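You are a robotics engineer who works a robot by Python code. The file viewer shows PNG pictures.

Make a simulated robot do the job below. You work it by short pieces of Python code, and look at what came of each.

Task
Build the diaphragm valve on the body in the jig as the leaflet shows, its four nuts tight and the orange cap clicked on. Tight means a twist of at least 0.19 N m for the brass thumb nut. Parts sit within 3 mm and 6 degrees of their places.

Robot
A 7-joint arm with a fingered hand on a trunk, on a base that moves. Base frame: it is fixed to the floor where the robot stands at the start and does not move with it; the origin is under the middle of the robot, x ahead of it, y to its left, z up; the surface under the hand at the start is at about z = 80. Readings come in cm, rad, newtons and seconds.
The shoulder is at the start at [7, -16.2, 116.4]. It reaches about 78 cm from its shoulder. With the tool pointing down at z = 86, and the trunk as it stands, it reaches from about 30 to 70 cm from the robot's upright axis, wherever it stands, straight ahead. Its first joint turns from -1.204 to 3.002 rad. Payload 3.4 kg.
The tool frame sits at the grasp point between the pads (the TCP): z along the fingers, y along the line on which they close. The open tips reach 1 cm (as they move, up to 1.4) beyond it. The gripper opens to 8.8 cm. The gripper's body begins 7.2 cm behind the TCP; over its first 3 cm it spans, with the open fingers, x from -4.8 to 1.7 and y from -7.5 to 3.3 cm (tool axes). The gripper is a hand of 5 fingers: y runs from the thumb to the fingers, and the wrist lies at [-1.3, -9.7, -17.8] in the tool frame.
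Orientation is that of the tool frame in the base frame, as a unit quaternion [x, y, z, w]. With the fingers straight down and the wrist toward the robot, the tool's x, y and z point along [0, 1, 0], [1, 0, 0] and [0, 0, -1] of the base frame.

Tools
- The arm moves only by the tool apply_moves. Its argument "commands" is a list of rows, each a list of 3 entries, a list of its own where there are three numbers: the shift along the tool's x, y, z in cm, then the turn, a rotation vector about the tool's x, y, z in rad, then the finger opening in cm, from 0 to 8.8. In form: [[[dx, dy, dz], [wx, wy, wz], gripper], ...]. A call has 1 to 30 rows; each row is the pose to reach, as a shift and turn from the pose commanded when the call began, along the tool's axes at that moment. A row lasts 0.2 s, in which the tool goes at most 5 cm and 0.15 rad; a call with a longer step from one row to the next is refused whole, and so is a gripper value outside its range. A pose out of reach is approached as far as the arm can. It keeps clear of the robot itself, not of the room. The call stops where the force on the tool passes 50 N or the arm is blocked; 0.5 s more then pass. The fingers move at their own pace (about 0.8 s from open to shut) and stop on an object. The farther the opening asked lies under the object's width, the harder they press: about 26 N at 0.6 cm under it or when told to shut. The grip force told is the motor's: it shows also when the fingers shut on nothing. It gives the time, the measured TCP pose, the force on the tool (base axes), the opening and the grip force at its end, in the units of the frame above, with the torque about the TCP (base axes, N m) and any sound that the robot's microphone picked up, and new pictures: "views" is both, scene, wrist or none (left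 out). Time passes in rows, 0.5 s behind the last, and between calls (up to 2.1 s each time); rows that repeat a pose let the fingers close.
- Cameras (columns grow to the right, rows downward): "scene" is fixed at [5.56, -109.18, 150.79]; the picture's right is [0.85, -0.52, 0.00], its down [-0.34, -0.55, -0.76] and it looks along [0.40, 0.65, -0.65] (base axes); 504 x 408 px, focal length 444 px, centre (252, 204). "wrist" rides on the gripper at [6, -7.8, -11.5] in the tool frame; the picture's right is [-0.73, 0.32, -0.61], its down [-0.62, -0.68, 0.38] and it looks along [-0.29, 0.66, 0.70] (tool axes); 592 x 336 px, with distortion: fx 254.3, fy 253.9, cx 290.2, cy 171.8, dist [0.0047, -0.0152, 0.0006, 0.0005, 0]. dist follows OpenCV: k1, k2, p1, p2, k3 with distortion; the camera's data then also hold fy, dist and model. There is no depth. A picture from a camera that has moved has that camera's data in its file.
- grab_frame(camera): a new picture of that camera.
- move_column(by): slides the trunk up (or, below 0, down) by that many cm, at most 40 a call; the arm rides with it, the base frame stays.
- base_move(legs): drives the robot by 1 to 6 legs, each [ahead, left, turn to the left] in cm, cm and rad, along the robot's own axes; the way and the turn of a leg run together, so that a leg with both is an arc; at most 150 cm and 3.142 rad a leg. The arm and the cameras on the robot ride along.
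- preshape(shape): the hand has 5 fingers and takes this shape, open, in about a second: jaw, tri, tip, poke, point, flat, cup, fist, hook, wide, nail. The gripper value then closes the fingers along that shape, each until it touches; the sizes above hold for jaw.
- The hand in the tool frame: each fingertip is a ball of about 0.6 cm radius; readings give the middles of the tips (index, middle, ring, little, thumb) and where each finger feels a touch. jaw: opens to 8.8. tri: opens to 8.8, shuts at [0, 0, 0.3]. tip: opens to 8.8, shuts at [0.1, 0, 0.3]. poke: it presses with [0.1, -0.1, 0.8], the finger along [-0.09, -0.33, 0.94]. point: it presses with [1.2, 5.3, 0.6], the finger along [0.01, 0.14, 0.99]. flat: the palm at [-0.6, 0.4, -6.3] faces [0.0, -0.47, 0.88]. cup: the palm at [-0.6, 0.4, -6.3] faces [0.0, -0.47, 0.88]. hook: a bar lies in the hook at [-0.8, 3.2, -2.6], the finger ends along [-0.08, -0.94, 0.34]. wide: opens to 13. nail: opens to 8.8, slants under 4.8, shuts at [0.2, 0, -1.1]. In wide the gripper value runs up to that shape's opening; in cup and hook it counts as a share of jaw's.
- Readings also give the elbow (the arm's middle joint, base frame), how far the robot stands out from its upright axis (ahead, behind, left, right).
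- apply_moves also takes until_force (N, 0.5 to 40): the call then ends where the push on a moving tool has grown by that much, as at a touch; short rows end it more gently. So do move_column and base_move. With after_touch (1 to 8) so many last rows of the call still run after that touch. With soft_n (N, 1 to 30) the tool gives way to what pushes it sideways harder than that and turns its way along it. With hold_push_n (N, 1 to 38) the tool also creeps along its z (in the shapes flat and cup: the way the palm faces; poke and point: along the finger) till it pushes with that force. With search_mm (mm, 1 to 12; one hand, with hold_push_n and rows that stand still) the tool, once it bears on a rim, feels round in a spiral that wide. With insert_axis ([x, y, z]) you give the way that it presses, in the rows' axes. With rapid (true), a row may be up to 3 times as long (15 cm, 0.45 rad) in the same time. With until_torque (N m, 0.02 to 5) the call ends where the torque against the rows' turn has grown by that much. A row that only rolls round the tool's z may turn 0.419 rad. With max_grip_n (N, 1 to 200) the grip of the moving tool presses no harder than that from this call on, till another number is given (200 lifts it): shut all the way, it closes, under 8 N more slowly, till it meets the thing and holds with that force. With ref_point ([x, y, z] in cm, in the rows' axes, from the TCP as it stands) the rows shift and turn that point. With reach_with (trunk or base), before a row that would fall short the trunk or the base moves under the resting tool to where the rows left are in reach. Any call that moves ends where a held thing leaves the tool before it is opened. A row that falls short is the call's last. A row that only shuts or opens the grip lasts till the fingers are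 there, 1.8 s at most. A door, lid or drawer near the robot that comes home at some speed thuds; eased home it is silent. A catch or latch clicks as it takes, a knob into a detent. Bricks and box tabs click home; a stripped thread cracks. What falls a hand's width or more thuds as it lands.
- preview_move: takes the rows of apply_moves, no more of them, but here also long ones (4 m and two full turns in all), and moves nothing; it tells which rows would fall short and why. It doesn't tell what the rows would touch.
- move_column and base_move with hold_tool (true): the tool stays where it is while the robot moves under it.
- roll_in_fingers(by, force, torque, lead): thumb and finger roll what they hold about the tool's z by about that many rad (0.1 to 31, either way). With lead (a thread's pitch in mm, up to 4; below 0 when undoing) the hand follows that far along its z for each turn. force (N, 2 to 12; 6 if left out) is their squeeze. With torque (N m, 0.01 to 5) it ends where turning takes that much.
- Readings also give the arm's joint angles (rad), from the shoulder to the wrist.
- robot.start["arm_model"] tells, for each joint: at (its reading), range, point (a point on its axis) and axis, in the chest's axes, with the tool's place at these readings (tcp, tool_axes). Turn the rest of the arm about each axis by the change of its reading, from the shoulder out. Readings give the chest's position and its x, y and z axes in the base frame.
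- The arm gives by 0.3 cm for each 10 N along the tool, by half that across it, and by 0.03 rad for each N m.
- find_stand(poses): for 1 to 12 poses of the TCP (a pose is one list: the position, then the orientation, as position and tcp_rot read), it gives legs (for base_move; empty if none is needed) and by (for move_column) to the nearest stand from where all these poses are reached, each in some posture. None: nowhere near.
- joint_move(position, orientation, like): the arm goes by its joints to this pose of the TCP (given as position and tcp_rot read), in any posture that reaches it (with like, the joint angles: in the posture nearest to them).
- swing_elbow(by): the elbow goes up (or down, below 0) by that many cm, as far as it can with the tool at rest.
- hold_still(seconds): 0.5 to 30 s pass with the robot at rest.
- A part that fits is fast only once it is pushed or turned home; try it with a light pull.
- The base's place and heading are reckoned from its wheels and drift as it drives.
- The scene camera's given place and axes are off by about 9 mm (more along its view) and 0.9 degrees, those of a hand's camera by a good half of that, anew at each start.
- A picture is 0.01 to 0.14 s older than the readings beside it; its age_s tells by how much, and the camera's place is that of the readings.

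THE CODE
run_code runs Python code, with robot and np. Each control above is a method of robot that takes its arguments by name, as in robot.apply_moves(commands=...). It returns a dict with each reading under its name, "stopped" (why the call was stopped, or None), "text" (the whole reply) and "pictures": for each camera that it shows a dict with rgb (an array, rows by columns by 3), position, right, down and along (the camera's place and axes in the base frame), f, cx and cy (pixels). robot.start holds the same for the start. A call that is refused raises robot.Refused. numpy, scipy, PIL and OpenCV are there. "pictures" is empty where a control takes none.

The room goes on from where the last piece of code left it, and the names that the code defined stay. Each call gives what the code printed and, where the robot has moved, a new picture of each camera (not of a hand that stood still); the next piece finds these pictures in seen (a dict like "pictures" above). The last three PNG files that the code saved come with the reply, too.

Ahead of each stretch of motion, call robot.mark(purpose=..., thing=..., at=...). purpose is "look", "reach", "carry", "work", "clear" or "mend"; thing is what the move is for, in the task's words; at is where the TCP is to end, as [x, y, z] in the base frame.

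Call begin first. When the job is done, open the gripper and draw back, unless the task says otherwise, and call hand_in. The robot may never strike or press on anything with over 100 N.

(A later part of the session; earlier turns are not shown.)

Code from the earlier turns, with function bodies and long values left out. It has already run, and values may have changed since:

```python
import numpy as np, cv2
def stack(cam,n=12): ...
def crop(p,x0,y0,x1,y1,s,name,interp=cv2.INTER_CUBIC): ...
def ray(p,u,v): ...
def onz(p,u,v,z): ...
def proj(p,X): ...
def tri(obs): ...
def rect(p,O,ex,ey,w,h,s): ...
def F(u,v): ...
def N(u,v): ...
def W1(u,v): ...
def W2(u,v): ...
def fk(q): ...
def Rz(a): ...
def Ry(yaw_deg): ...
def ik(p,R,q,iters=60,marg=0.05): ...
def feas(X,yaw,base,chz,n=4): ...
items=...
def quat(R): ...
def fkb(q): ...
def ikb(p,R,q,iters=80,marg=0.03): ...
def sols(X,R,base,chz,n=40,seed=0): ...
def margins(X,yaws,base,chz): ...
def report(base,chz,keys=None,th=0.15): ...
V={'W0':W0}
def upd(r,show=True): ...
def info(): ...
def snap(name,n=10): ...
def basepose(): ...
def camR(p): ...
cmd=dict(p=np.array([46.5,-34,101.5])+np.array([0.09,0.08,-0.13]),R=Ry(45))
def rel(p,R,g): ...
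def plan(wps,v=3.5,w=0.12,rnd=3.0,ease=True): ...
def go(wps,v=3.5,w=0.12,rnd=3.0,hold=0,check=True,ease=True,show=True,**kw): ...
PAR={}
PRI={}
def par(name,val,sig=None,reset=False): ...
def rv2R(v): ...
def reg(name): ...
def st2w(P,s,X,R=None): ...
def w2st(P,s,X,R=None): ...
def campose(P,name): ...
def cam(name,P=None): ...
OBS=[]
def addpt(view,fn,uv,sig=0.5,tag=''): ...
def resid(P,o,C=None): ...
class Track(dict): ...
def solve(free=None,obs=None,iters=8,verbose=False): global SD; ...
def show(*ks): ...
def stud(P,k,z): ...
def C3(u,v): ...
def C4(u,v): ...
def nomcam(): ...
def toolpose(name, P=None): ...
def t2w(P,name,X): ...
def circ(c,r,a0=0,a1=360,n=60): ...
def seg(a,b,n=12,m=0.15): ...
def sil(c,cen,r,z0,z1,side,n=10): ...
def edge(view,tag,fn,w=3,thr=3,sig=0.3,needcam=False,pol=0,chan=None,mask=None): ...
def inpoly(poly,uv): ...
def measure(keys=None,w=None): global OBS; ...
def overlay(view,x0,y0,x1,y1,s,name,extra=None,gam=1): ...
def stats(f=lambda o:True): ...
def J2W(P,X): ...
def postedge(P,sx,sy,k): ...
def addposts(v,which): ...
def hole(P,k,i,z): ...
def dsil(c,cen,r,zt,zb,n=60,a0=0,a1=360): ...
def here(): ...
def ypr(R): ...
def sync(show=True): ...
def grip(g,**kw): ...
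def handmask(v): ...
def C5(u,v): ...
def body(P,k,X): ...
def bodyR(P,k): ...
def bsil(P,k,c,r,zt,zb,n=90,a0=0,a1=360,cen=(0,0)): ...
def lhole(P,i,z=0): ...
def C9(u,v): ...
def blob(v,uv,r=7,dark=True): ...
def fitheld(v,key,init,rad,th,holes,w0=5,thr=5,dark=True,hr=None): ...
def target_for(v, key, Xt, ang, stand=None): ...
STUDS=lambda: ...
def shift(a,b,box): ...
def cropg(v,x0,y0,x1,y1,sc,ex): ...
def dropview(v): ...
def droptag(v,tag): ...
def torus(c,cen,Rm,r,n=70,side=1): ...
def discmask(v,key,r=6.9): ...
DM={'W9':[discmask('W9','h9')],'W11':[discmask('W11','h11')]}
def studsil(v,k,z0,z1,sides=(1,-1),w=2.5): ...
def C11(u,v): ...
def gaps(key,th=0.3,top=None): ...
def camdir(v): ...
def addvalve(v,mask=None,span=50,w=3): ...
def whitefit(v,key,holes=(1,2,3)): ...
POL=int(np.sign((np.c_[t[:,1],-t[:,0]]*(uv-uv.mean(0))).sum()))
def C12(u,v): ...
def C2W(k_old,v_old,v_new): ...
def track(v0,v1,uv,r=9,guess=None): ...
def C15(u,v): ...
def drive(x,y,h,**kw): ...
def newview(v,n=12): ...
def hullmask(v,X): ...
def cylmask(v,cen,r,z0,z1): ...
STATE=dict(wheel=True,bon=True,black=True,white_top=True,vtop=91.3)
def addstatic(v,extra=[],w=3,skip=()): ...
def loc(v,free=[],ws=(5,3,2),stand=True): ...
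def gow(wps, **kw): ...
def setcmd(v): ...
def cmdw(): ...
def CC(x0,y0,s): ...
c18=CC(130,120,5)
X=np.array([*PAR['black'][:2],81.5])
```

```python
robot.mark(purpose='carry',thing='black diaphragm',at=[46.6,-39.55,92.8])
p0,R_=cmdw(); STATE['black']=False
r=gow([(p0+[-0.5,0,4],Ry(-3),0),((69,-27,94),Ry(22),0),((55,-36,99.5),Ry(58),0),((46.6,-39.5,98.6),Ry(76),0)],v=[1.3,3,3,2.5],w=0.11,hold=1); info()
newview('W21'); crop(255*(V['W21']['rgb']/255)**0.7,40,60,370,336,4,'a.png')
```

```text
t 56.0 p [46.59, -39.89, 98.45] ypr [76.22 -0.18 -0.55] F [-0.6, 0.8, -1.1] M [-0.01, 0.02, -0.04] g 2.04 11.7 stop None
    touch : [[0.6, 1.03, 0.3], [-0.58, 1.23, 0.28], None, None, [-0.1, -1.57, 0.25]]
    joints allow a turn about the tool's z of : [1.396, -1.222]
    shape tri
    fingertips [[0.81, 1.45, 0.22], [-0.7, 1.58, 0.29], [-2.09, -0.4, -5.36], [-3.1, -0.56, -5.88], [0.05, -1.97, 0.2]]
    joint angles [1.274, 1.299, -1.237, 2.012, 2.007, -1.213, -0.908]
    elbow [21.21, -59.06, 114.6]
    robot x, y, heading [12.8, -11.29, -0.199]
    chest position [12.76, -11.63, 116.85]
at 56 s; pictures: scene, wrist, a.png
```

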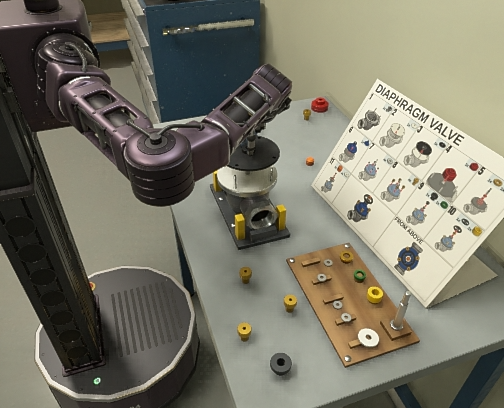

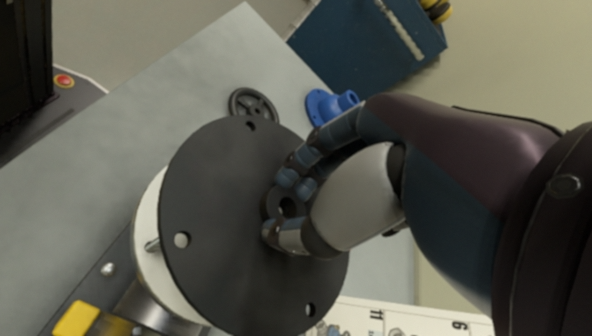

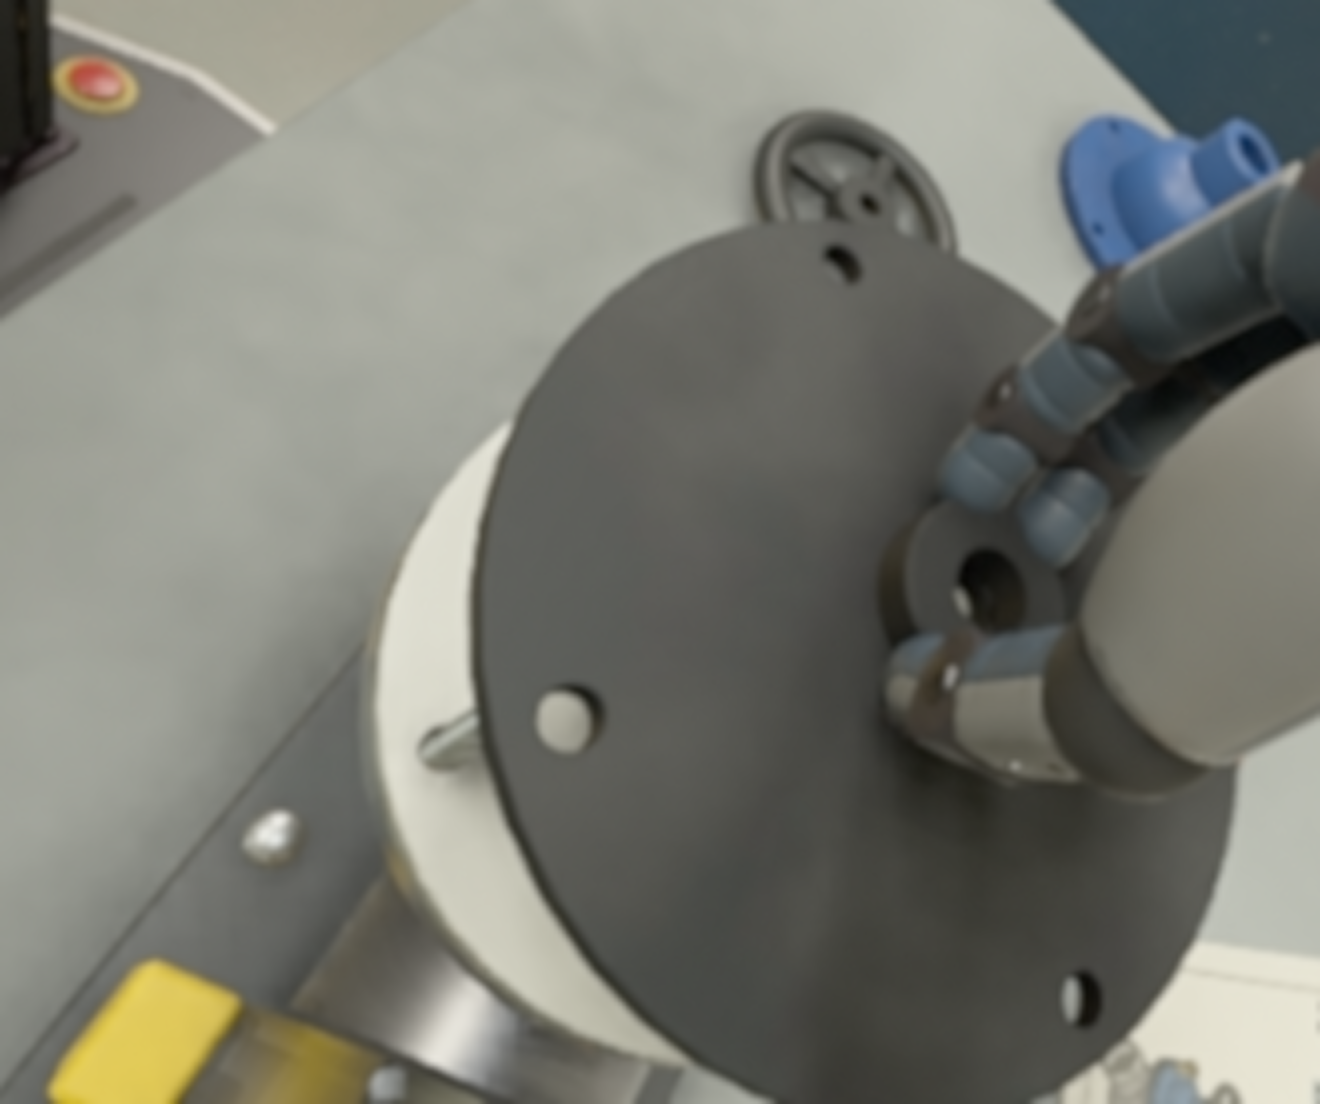

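```python
def heldpar(key,init): par(key,init,[1,1,1,.2,.2,.3],reset=True)
def blackfit(v,key,picks=None,w=3):
    edge(v,'held_o',lambda P,c:bsil(P,key,c,P['bd'][0],0,P['table'][0]-P['bd'][1],n=120),w=w,thr=6,needcam=True,pol=POL)
    edge(v,'held_i',lambda P:body(P,key,circ([0,0,P['bh'][1]-P['bd'][1]],P['bh'][2],n=20)),w=2,thr=2,pol=POL)
    for i,uv in (picks or {}).items(): addpt(v,(lambda P,i=i:body(P,key,lhole(P,i))),uv,0.25,'hh')
c21=CC(40,60,4); o,R=toolpose('W21')
heldpar('h21',[*(o+R@[0,-0.1,0.93]),0,0,PAR['valve'][2]])
BP={1:c21(842,265),2:c21(570,718),3:c21(1082,999)}
blackfit('W21','h21',BP); solve(free=['h21'])
for w in (3,2): measure(lambda k:k[0]=='W21',w=w); solve(free=['h21'])
DM['W21']=[discmask('W21','h21',6.75)]
addstatic('W21',DM['W21']); addpt('W21','screw2',c21(273,836),0.7); addpt('W21','blue_h1',c21(1099,229),0.5); addpt('W21','blue_h3',c21(1114,126),0.5)
loc('W21',['h21'],ws=(4,2.5,2),stand=False)
print(np.degrees(PAR['h21'][3:]),gaps('h21',0.45),PAR['valve']); print(toolpose('W21')[0],ypr(toolpose('W21')[1]),cmdw()[0])
overlay('W21',40,60,370,336,4,'a.png',STUDS()+[body(PAR,'h21',circ(lhole(PAR,i),0.35,0,359)) for i in range(4)],gam=0.7)
```

```text
fit: n 6 median|r| 0.0
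fit: n 83 median|r| 0.099
fit: n 84 median|r| 0.103
fit: n 203 median|r| 0.113
fit: n 201 median|r| 0.106
fit: n 201 median|r| 0.106
v_W21 [-0.1443 -0.0585  0.155  -0.0038  0.      0.0015] +- [0.018 0.016 0.032 0.001 0.001 0.   ]
h21 [ 46.585 -39.958  97.602   0.003   0.013   0.617] +- [0.01  0.008 0.03  0.002 0.002 0.002]
[ 0.19004671  0.72737575 35.35655435] [2.35, 2.46, 2.45, 2.35] [ 46.52099282 -39.59297208   0.58199274]
[ 46.4842367  -39.76117528  98.49127053] [76.19 -0.   -0.77] [ 46.6 -39.5  98.6]
at 56 s; pictures: a.png
```

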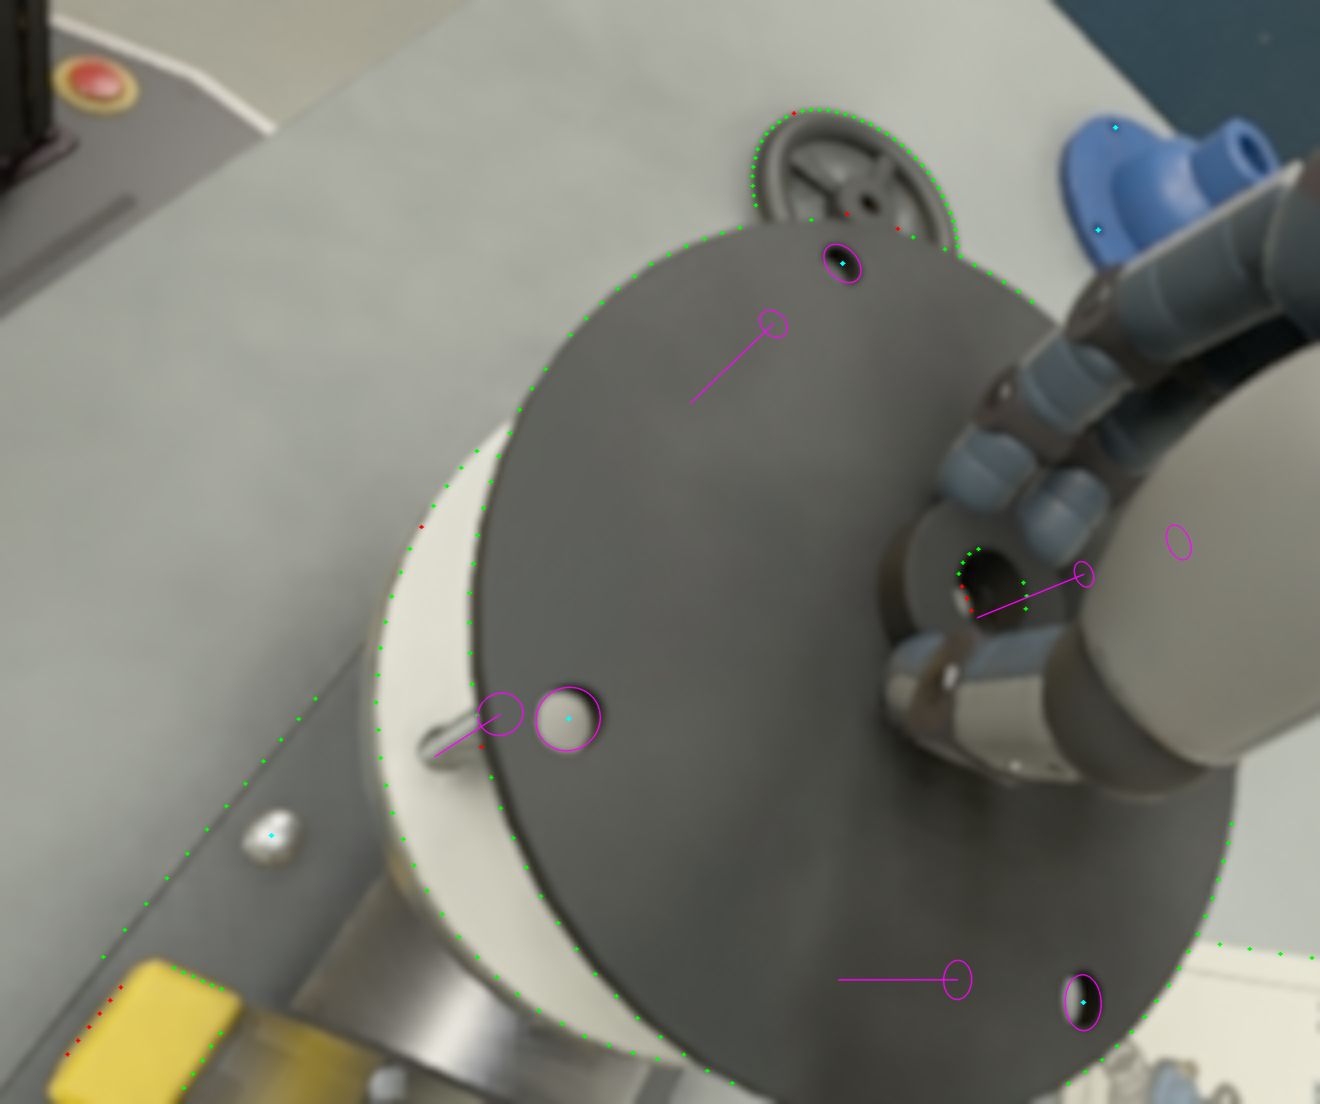

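```python
setcmd('W21')
Xt,Rt=target_for('W21','h21',[*PAR['valve'][:2],95.5],PAR['valve'][2]); print(Xt,ypr(Rt))
r=go([(Xt+[0,0,0.7],Rt,0),(Xt,Rt,0)],v=[0.7,0.35],w=0.03,rnd=1.5,hold=2)
def carry_over(v0,k0,v1,k1,fit,BP0,pts=(),w=3):
    heldpar(k1,C2W(k0,v0,v1)); 
    fit(v1,k1,BP0); 
    for w_ in (w,2): measure(lambda k:k[0]==v1,w=w_); solve(free=[k1])
newview('W22'); heldpar('h22',C2W('h21','W21','W22'))
BP={i:track('W21','W22',uv,9)[0] if i!=2 else uv for i,uv in BP.items()}; print(BP)
blackfit('W22','h22',BP)
for w in (3,2): measure(lambda k:k[0]=='W22',w=w); solve(free=['h22'])
DM['W22']=[discmask('W22','h22',6.75)]; addstatic('W22',DM['W22'])
for fn,r_ in (('screw2',9),('blue_h1',4),('blue_h3',3)):
    X=PAR[fn]; uv,cc=track('W21','W22',proj(cam('W21'),X)[0],r_,proj(cam('W22'),X)[0]); addpt('W22',fn,uv,0.4,'trk')
loc('W22',['h22'],ws=(4,2.5,2),stand=False)
print(np.degrees(PAR['h22'][3:]),gaps('h22',0.45),PAR['valve']); print(toolpose('W22')[0],ypr(toolpose('W22')[1]),cmdw()[0])
overlay('W22',40,60,370,336,4,'a.png',STUDS()+[body(PAR,'h22',circ(lhole(PAR,i),0.35,0,359)) for i in range(4)],gam=0.7)
overlay('W22',130,200,220,290,12,'b.png',STUDS()+[circ(stud(PAR,'D',94.7),0.21,0,359),body(PAR,'h22',circ(lhole(PAR,2,-0.45),0.35,0,359))],gam=0.6)
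```

```text
[ 46.56166848 -39.36984502  96.38733024] [74.2   0.01 -1.52]
t 57.6 p [46.69, -39.27, 96.24] ypr [74.13  0.15 -1.41] F [0.0, -0.1, -1.6] M [0.0, 0.03, -0.01] g 2.04 11.9 stop None
    mean force : [0.04, 0.11, -1.43]
    touch : [[0.67, 0.98, 0.28], [-0.58, 1.24, 0.32], None, None, [-0.12, -1.54, 0.17]]
    joints allow a turn about the tool's z of : [1.222, -1.571]
{1: array([250.24277 , 125.836105], dtype=float32), 2: (182.125, 239.125), 3: array([310.26712, 309.5687 ], dtype=float32)}
fit: n 84 median|r| 0.098
fit: n 84 median|r| 0.097
fit: n 192 median|r| 0.105
fit: n 197 median|r| 0.104
fit: n 200 median|r| 0.104
v_W22 [-0.056  -0.0041  0.2357 -0.0054 -0.0004  0.001 ] +- [0.015 0.014 0.029 0.001 0.001 0.   ]
h22 [ 46.611 -39.565  95.536  -0.003   0.002   0.579] +- [0.008 0.007 0.027 0.002 0.002 0.002]
[-0.18227848  0.10683466 33.17974633] [0.32, 0.33, 0.36, 0.35] [ 46.52099282 -39.59297208   0.58199274]
[ 46.50727911 -39.35626705  96.4236125 ] [74.02  0.2  -1.5 ] [ 46.41585606 -39.38927348  96.38733024]
at 58 s; pictures: scene, wrist, a.png, b.png
```

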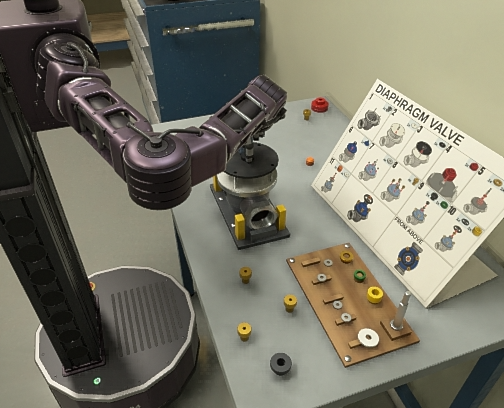

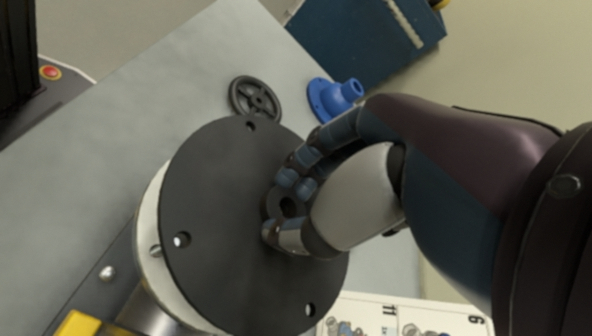

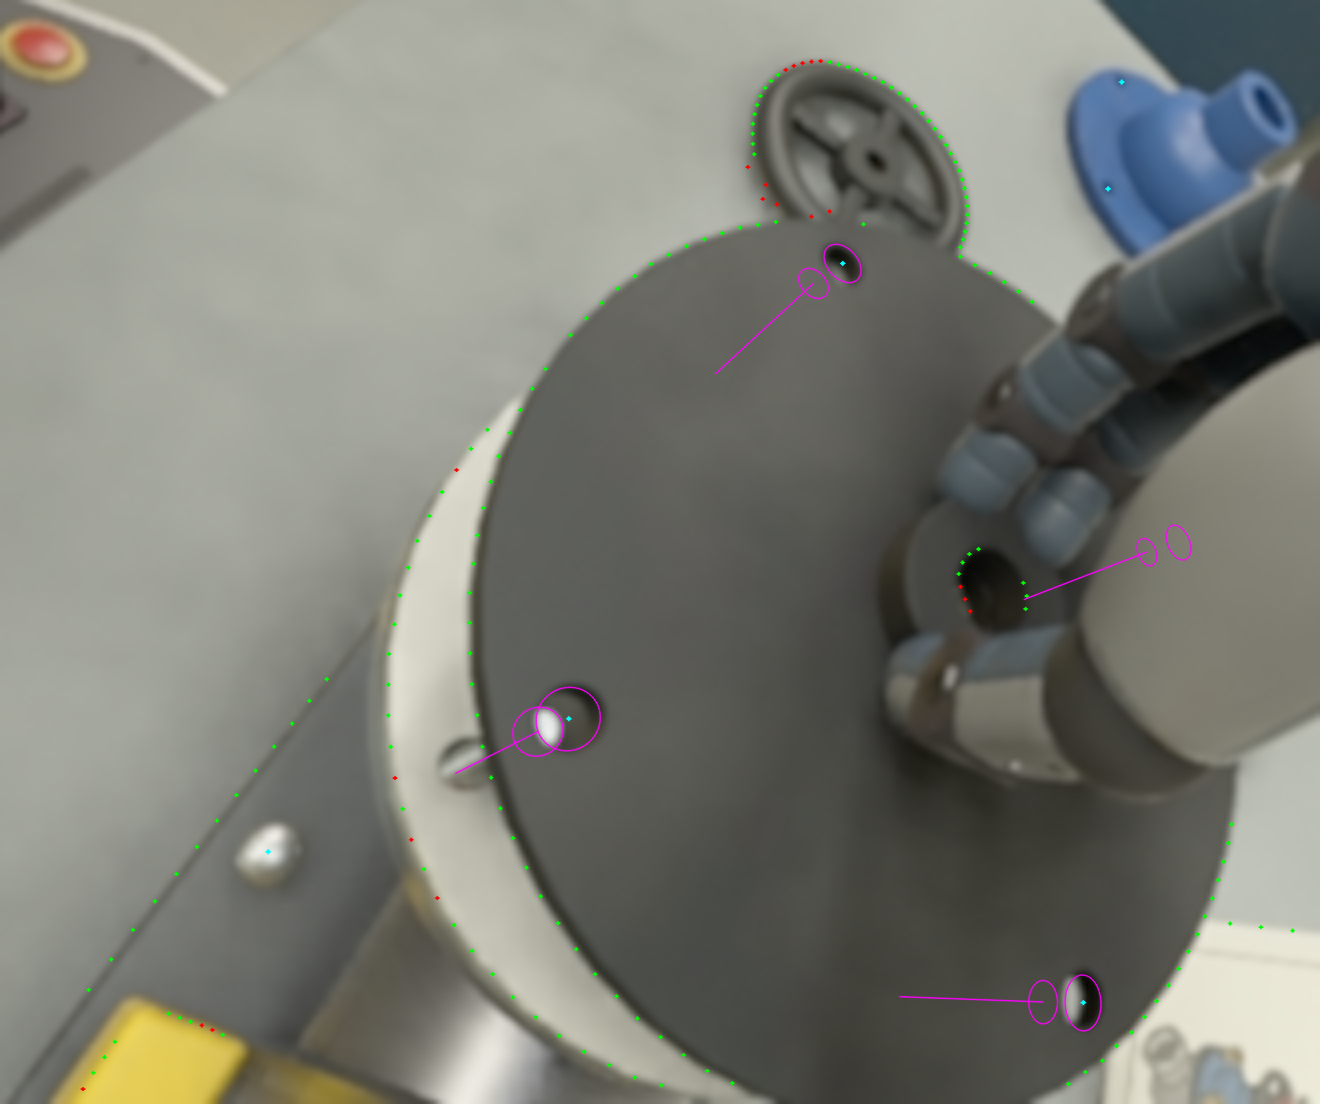

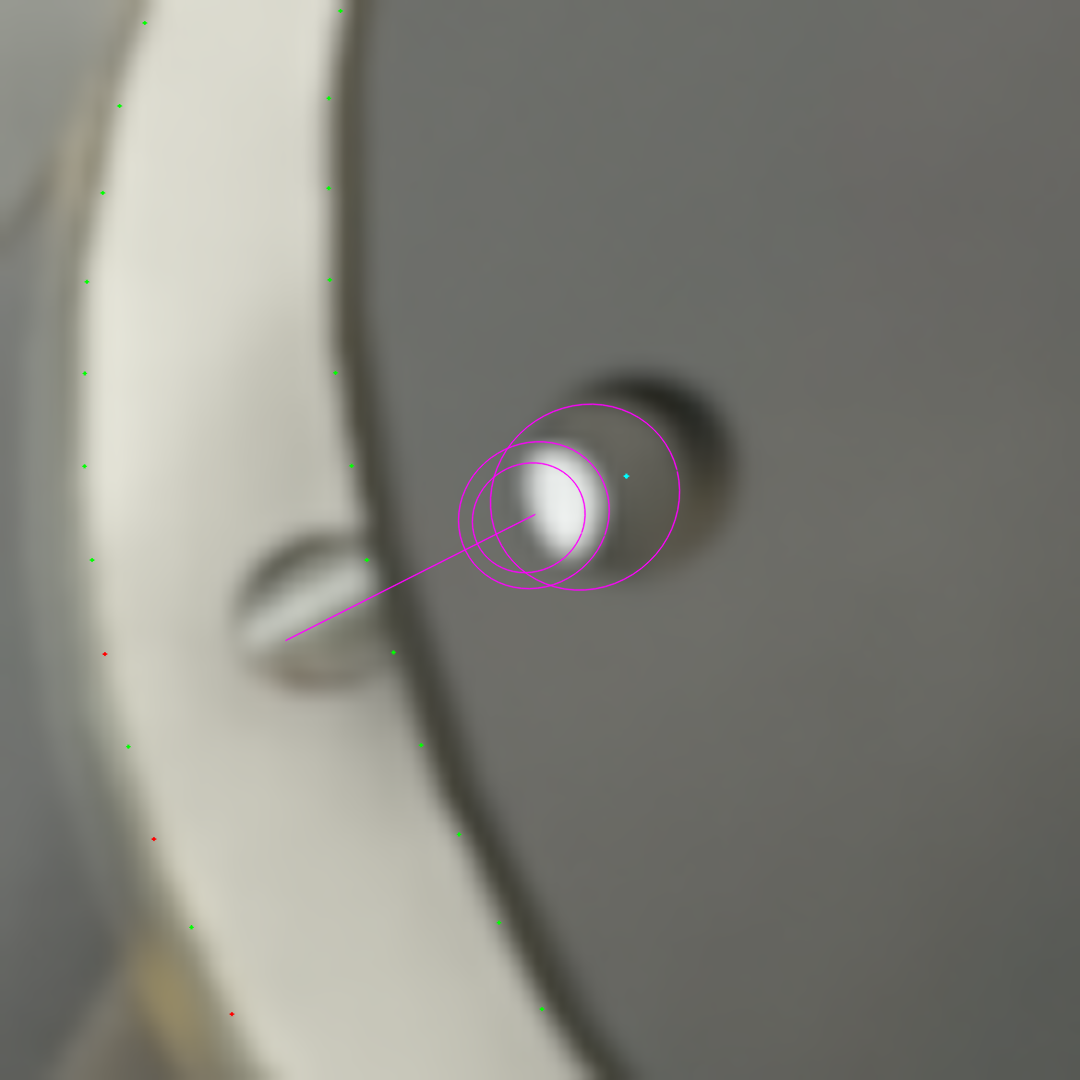

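```python
p0=cmd['p']+[-0.04,-0.01,0]
r=go([(p0+[0,0,-0.15],cmd['R'],0),(p0+[0,0,-1.1],cmd['R'],0),(p0+[0,0,-3.2],cmd['R'],0),(p0+[0,0,-4.0],cmd['R'],0)],v=[0.15,0.22,0.45,0.2],rnd=1,until_force=3.5); info()
newview('W23',8); crop(255*(V['W23']['rgb']/255)**0.7,100,70,380,336,5,'a.png'); print(toolpose('W23')[0])
```

```text
t 60.9 p [46.55, -39.33, 92.87] ypr [74.13  0.15 -1.41] F [0.3, -0.8, -0.2] M [0.0, 0.0, -0.07] g 2.0 12.3 stop stopped in row 14: the force on the tool changed by as much as was asked; the commanded pose now lies on the row's line, as far along as the tool got
    touch : [[0.61, 0.93, 0.37], [-0.57, 1.25, 0.29], None, None, [-0.06, -1.48, 0.18]]
    joints allow a turn about the tool's z of : [1.396, -2.618]
    stopped in row 14 : the force on the tool changed by as much as was asked; the commanded pose now lies on the row's line, as far along as the tool got
    shape tri
    fingertips [[0.81, 1.45, 0.22], [-0.7, 1.58, 0.29], [-2.09, -0.4, -5.36], [-3.1, -0.56, -5.88], [0.12, -1.9, 0.19]]
    joint angles [1.147, 1.3, -1.29, 2.03, 1.899, -1.052, -0.929]
    elbow [20.51, -58.94, 112.96]
    robot x, y, heading [12.8, -11.29, -0.199]
    chest position [12.76, -11.65, 116.84]
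[ 46.41742682 -39.38777526  92.85348958]
at 61 s; pictures: scene, wrist, a.png
```

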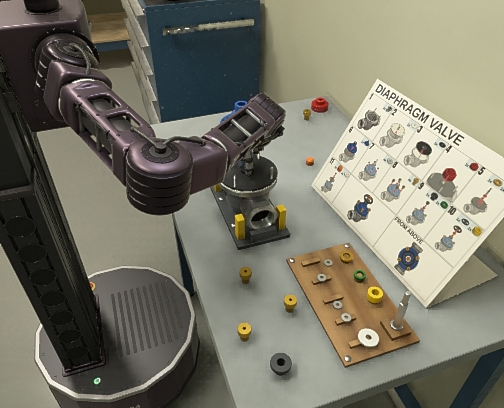

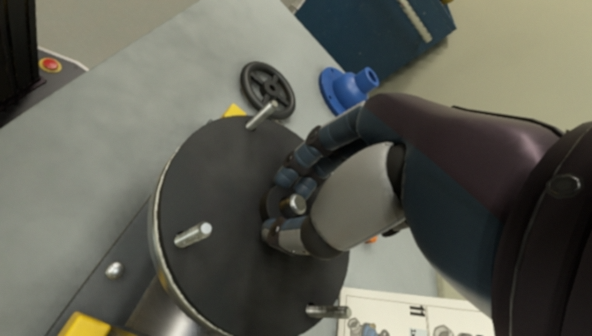

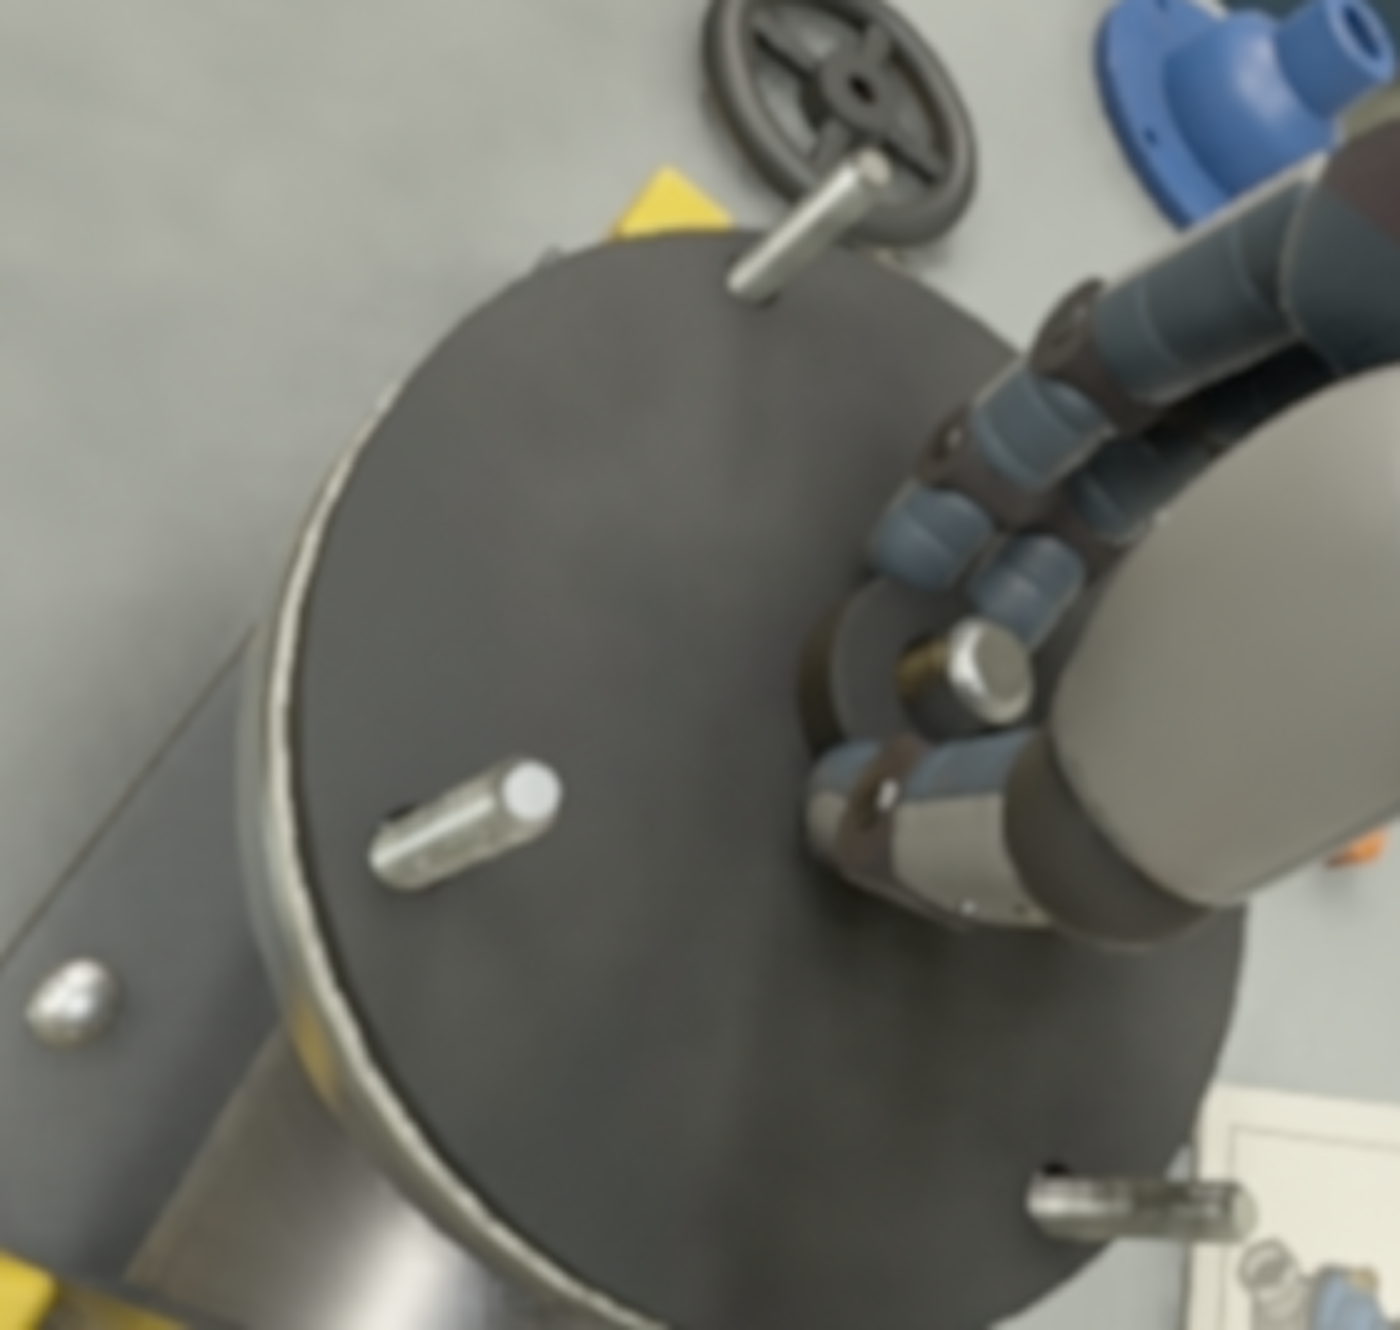

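```python
robot.mark(purpose='clear',thing='black diaphragm',at=[48,-37,101])
p0,R_=cmdw()
r=gow([(p0,R_,3.8),(p0+[0,0,0.05],R_,4.0),(p0+[0,0,4.0],Ry(70),4.0),((48.5,-37,101),Ry(35),4.0)],v=[0.1,0.03,1.8,2.5],rnd=1.5)
newview('W24',10); crop(255*(V['W24']['rgb']/255)**0.8,40,0,380,336,4,'a.png')
c17=CC(0,0,4); c9=CC(60,0,4)
print(tri([(cam('W17'),*c17(1241,250)),(cam('W9'),*c9(1067,158)),(cam('S0'),*F(902,97))]))
items['red']=(89.3,-11.5,83)
for base,chz in [((15,-11,0.55),114),((17,-11,0.4),114),((19,-11,0.25),114),((14,-9,0.5),114)]: report(base,chz,['red','nut4'])
```

```text
t 63.9 p [48.89, -36.96, 100.9] ypr [34.97 -0.1   0.05] F [-0.3, -0.2, -0.7] M [-0.03, -0.01, -0.03] g 3.95 0.0 stop None
    joints allow a turn about the tool's z of : [0.698, -1.745]
(array([93.01643846, -7.4385305 , 83.34388087]), [array([-0.2, -0.7]), array([0.1, 0.8]), array([ 0. , -0.1])])
(15, -11, 0.55) 114
    red (np.int64(-40), np.int64(50), 10) 0.71
    nut4 (np.int64(-40), np.int64(80), 13) 0.64
(17, -11, 0.4) 114
    red (np.int64(-40), np.int64(50), 10) 0.69
    nut4 (np.int64(-40), np.int64(80), 13) 0.72
(19, -11, 0.25) 114
    red (np.int64(-40), np.int64(50), 10) 0.68
    nut4 (np.int64(-40), np.int64(80), 13) 0.69
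(14, -9, 0.5) 114
    red (np.int64(-40), np.int64(40), 9) 0.69
    nut4 (np.int64(-50), np.int64(70), 13) 0.68
at 64 s; pictures: scene, wrist, a.png
```

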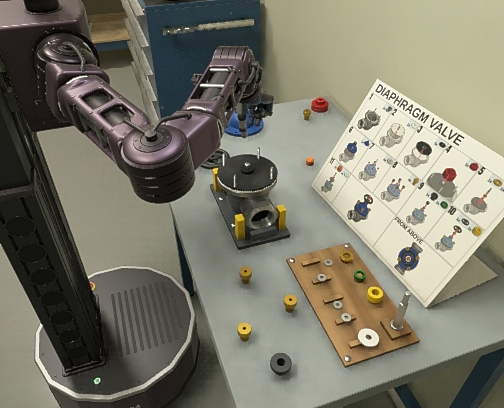

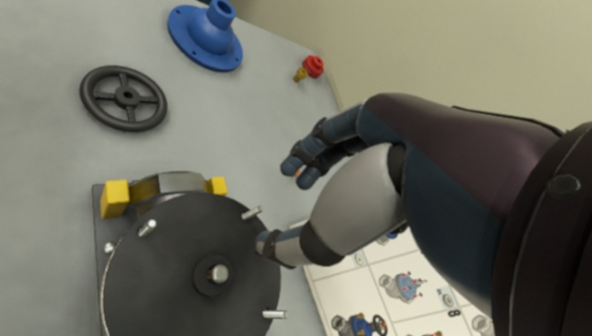

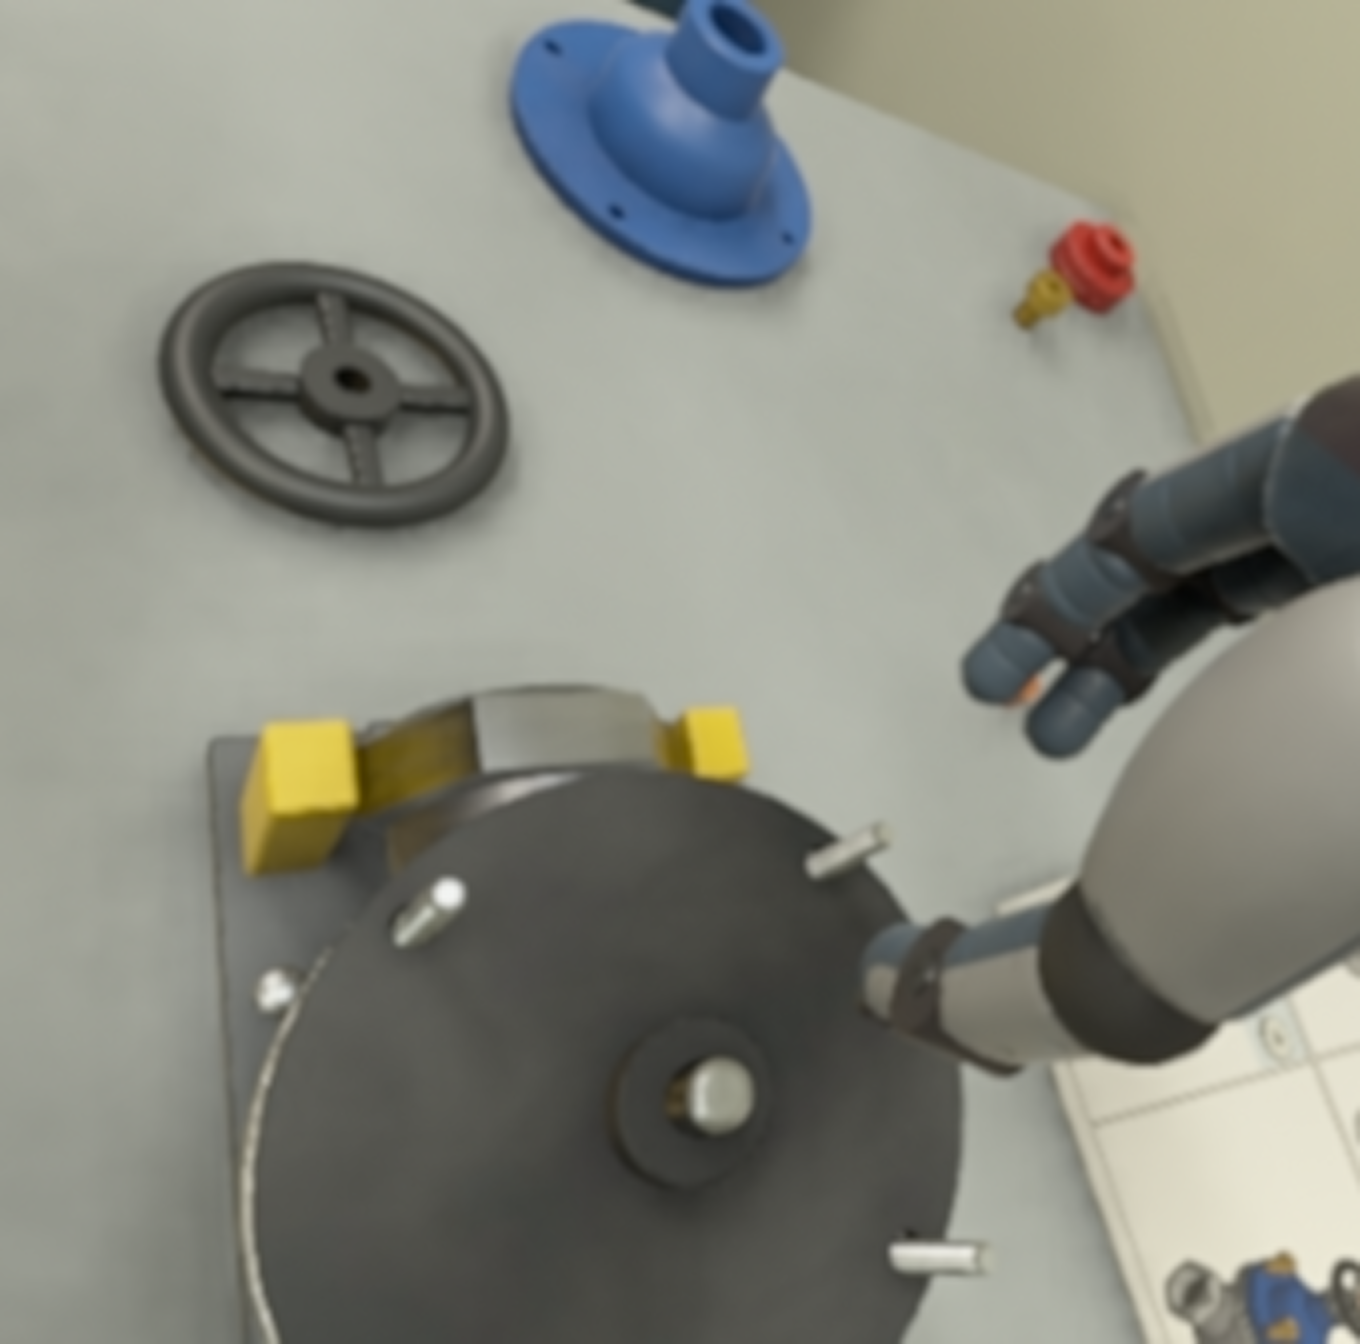

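```python
STATE['white_top']=False; STATE['vtop']=91.9
par('kon',[*PAR['valve'][:2],91.85],[0.05,0.05,1]); par('pinon',[*PAR['valve'][:2],93.8])
def addblacktop(v,extra=[],w=3):
    vm=[cylmask(v,stud(PAR,k,0),0.55,91,94.9) for k in 'ABCD']
    edge(v,'kon',lambda P,c:dsil(c,P['kon'],P['bd'][0],P['kon'][2],P['kon'][2]-0.45,n=100),needcam=True,w=w,thr=5,pol=POL,mask=vm+extra)
addstatic('W24'); addblacktop('W24'); c24=CC(40,0,4)
addpt('W24',lambda P:stud(P,'A',P['stop'][0]),c24(448,892),0.3); addpt('W24','screw1',c24(279,991),0.7)
c23=CC(100,70,5); addstatic('W23',skip=('wheel',)); addblacktop('W23')
for k,uv in (('D',(531,791)),('A',(874,168)),('C',(1243,1209))): addpt('W23',(lambda P,k=k:stud(P,k,P['stop'][0])),c23(*uv),0.3,'man')
addpt('W23','pinon',c23(999,667),0.4); addpt('W24','pinon',c24(722,1095),0.4); addpt('W16','pinon',CC(60,60,4)(680,758),0.4); addpt('W17','pinon',c17(415,1210),0.4)
addpt('W23','screw2',c23(73,1002),0.7)
loc('W24',['kon'],stand=False); loc('W23',stand=False)
for it in range(2): measure(lambda k:k[0] in('W23','W24'),w=2); solve()
show('he','valve','vd','stop','kon','won','pinon','table','st2','v_W21','v_W22','v_W23','v_W24')
print('leg',onz(cam('S0'),188,294,0))
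items['red']=(93,-7.4,83)
for base,chz in [((19,-14,0.6),114),((18,-12,0.6),114),((20,-14,0.45),114),((17,-12,0.7),114)]: report(base,chz,['red'])
```

```text
fit: n 191 median|r| 0.093
fit: n 192 median|r| 0.089
fit: n 190 median|r| 0.09
v_W24 [-0.0835  0.0025 -0.0003 -0.001  -0.0007 -0.0014] +- [0.022 0.022 0.023 0.001 0.001 0.001]
kon [ 46.542 -39.53   92.032] +- [0.012 0.011 0.024]
fit: n 110 median|r| 0.141
fit: n 108 median|r| 0.133
fit: n 109 median|r| 0.147
v_W23 [ 0.0107  0.0921  0.0848 -0.0029 -0.0005  0.0004] +- [0.01  0.012 0.012 0.001 0.001 0.   ]
fit: n 4278 median|r| 0.087
fit: n 4277 median|r| 0.087
he [ 0.0321  0.7303 -0.1536 -0.0127  0.0056 -0.0069] +- [0.039 0.035 0.056 0.001 0.001 0.001]
valve [ 46.501 -39.594   0.581] +- [0.029 0.027 0.002]
vd [ 5.875 90.916 94.633] +- [0.008 0.069 0.072]
stop [94.7091] +- [0.064]
kon [ 46.545 -39.551  91.937] +- [0.028 0.027 0.063]
won [ 46.518 -39.548  91.367] +- [0.028 0.027 0.065]
pinon [ 46.454 -39.548  94.025] +- [0.034 0.031 0.074]
table [80.222] +- [0.07]
st2 [-0.1889 -0.0403 -0.0004] +- [0.038 0.039 0.001]
v_W21 [-0.1024 -0.0571  0.0765 -0.0018  0.0001  0.001 ] +- [0.036 0.036 0.037 0.001 0.001 0.001]
v_W22 [-0.0127 -0.0011  0.1569 -0.0034 -0.0003  0.0005] +- [0.035 0.035 0.034 0.001 0.001 0.001]
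v_W23 [ 0.0479  0.0468  0.0182 -0.0006 -0.0004  0.0008] +- [0.034 0.035 0.025 0.001 0.001 0.001]
v_W24 [-0.0339  0.0047 -0.0251 -0.0006 -0.0006 -0.0017] +- [0.034 0.036 0.025 0.001 0.001 0.001]
leg [44.5696629   6.28219425  0.        ]
(19, -14, 0.6) 114
    red (np.int64(-40), np.int64(60), 11) 0.7
(18, -12, 0.6) 114
    red (np.int64(-40), np.int64(50), 10) 0.7
(20, -14, 0.45) 114
    red (np.int64(-30), np.int64(50), 9) 0.68
(17, -12, 0.7) 114
    red (np.int64(-40), np.int64(50), 10) 0.69
at 64 s; pictures: none, as the robot has not moved
```

```python
robot.mark(purpose='reach',thing='red compressor',at=[93,-7.4,83])
r=drive(18,-12,0.6)
print(cmdw()[0],ypr(cmdw()[1]))
r=gow([((78,-6.5,96.5),Ry(45),4.0),((92.5,-7.8,88),Ry(15),4.0)],v=[3.5,2.8],hold=1); info()
newview('W25'); crop(V['W25'],130,100,370,336,5,'a.png')
```

```text
t 66.5 p [61.54, -4.47, 100.99] ypr [80.6  -0.1   0.12] F [-0.3, -0.3, -0.7] M [0.03, -0.03, 0.0] g 3.95 0.0 stop None
   base [17.98, -12.33, 0.597]
[ 61.48745817  -4.69532778 100.85196446] [80.36 -0.09  0.24]
t 70.1 p [92.76, -7.53, 88.21] ypr [15.11 -0.12 -0.34] F [0.7, -0.3, 1.0] M [0.0, 0.01, -0.02] g 3.95 0.2 stop None
    joints allow a turn about the tool's z of : [1.047, -0.698]
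    shape tri
    fingertips [[0.78, 2.57, 0.32], [-0.61, 2.55, 0.36], [-2.09, -0.63, -4.64], [-3.0, -0.6, -5.23], [-0.05, -2.78, 0.18]]
    joint angles [1.216, 0.824, -1.274, 1.009, 0.979, -0.916, 0.632]
    elbow [62.75, -26.84, 109.29]
    robot x, y, heading [17.98, -12.33, 0.597]
    chest position [18.31, -12.27, 116.67]
at 70 s; pictures: scene, wrist, a.png
```

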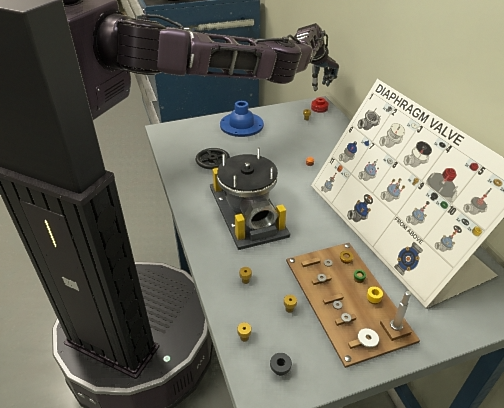

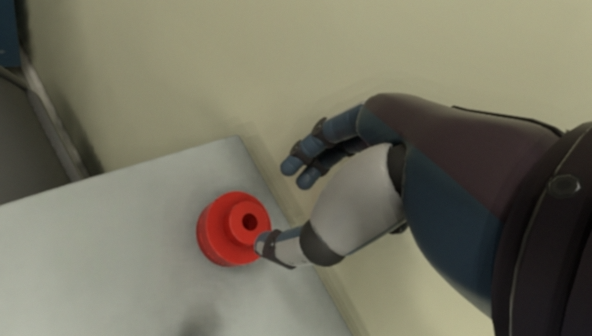

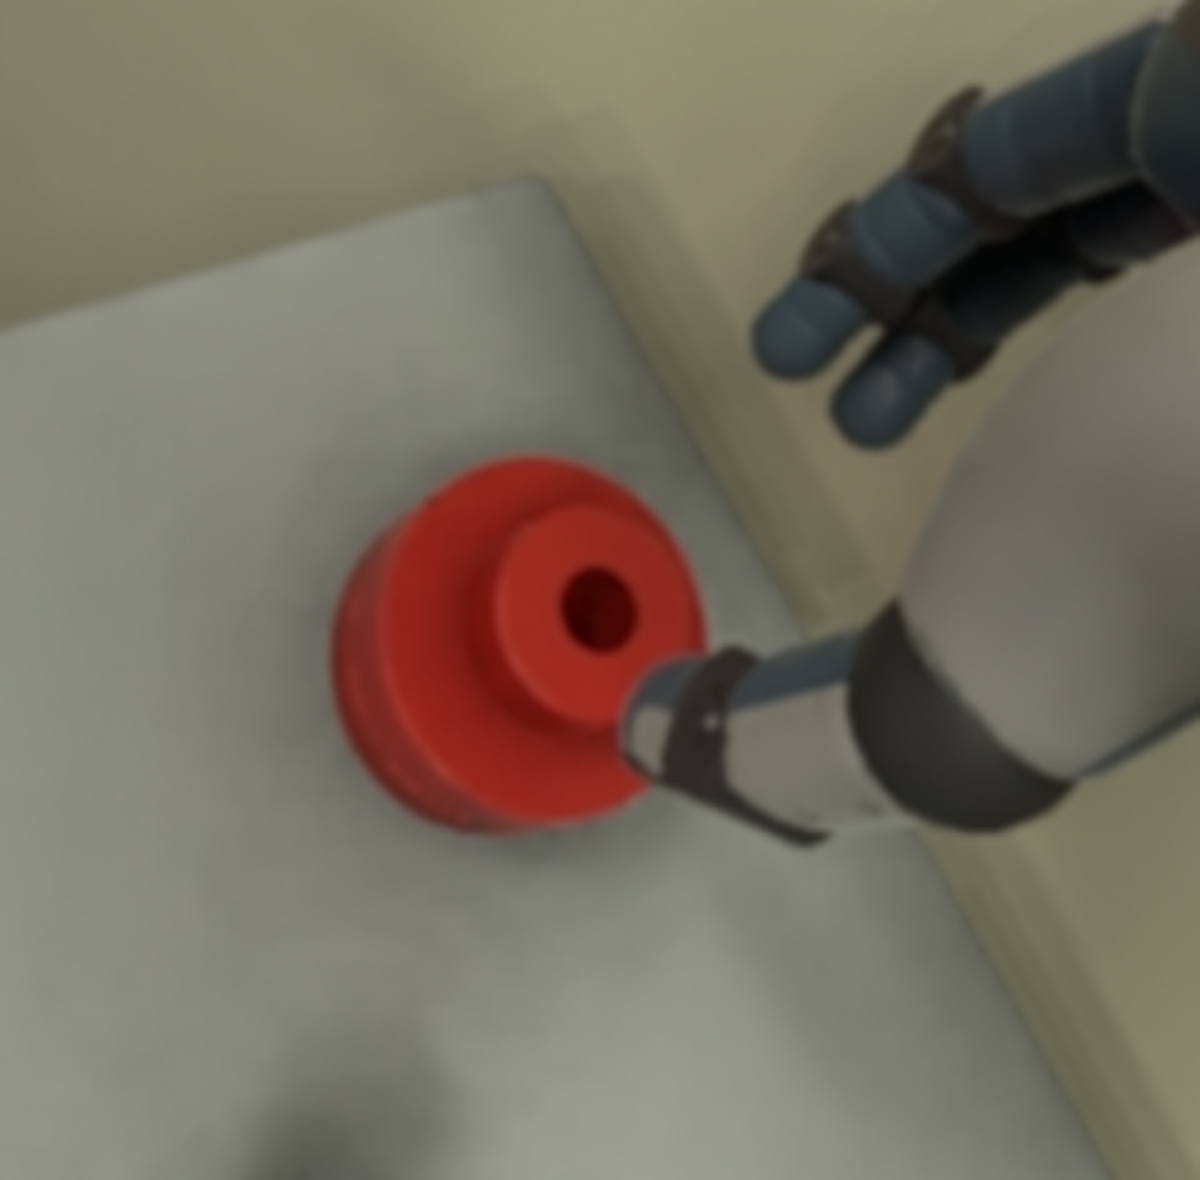

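```python
c25=CC(130,100,5)
par('red',[93.0,-7.4]); par('rd',[2.5,82.3,1.45,83.35,0.55])
RCH=[1,-0.5,-0.5]
def redfit(v,full=True,w=3):
    edge(v,'red_o',lambda P,c:dsil(c,P['red'],P['rd'][0],P['rd'][1],P['table'][0]+0.05,n=60),needcam=True,w=w,thr=6,chan=RCH,pol=-POL,mask=[cylmask(v,PAR['red'],1.55,82.3,83.4)])
    if full:
        a=np.degrees(np.arctan2(*(cam(v)['position'][:2]-PAR['red'])[::-1]))
        edge(v,'red_b',lambda P:circ([*P['red'],P['rd'][3]],P['rd'][2],a-75,a+75,n=20),w=2,thr=2,chan=[1,0,0],pol=-POL)
        edge(v,'red_t',lambda P:circ([*P['red'],P['rd'][1]],P['rd'][0],a-50,a+50,n=20),w=2,thr=1.5,chan=[1,-1,-1],pol=-POL)
        edge(v,'red_h',lambda P:circ([*P['red'],P['rd'][3]],P['rd'][4],n=20),w=2,thr=4,chan=[1,0,0],pol=POL)
for v,uv in (('W17',c17(1241,250)),('W9',c9(1067,158)),('S0',F(902,97)),('W24',c24(1116,243)),('W25',c25(599,610))): addpt(v,lambda P:np.array([*P['red'],P['rd'][3]]),uv,0.5,'man')
PRI['st3']=(PAR['st2'].copy(),np.array([.5,.5,.003]))
solve(free=['red','st3']); redfit('W25'); redfit('W18',False); redfit('S0',False); redfit('W0',False)
for w in (4,3,2): measure(lambda k:k[1].startswith('red_'),w=w); solve(free=['red','rd','st3','v_W25'])
show('red','rd','st3','v_W25'); print(toolpose('W25')[0],ypr(toolpose('W25')[1]),cmdw()[0])
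overlay('W25',170,170,300,290,8,'a.png'); overlay('W18',130,0,240,60,9,'b.png')
print('corner',onz(cam('W25'),*c25(540,175),80.25))
```

```text
fit: n 10 median|r| 0.065
fit: n 207 median|r| 0.167
fit: n 232 median|r| 0.172
fit: n 235 median|r| 0.174
red [92.635 -7.822] +- [0.013 0.009]
rd [ 2.696 82.279  1.626 83.488  0.615] +- [0.009 0.018 0.009 0.021 0.006]
st3 [-0.349  -0.1237 -0.0003] +- [0.116 0.148 0.003]
v_W25 [-0.0031 -0.0016 -0.1392 -0.0009 -0.0002 -0.    ] +- [0.069 0.069 0.044 0.002 0.002 0.002]
[92.49107012 -7.73130571 88.06907004] [15.05 -0.16 -0.39] [92.33759081 -7.87996316 88.        ]
corner [99.77475244 -1.64690012 80.25      ]
at 70 s; pictures: a.png, b.png
```

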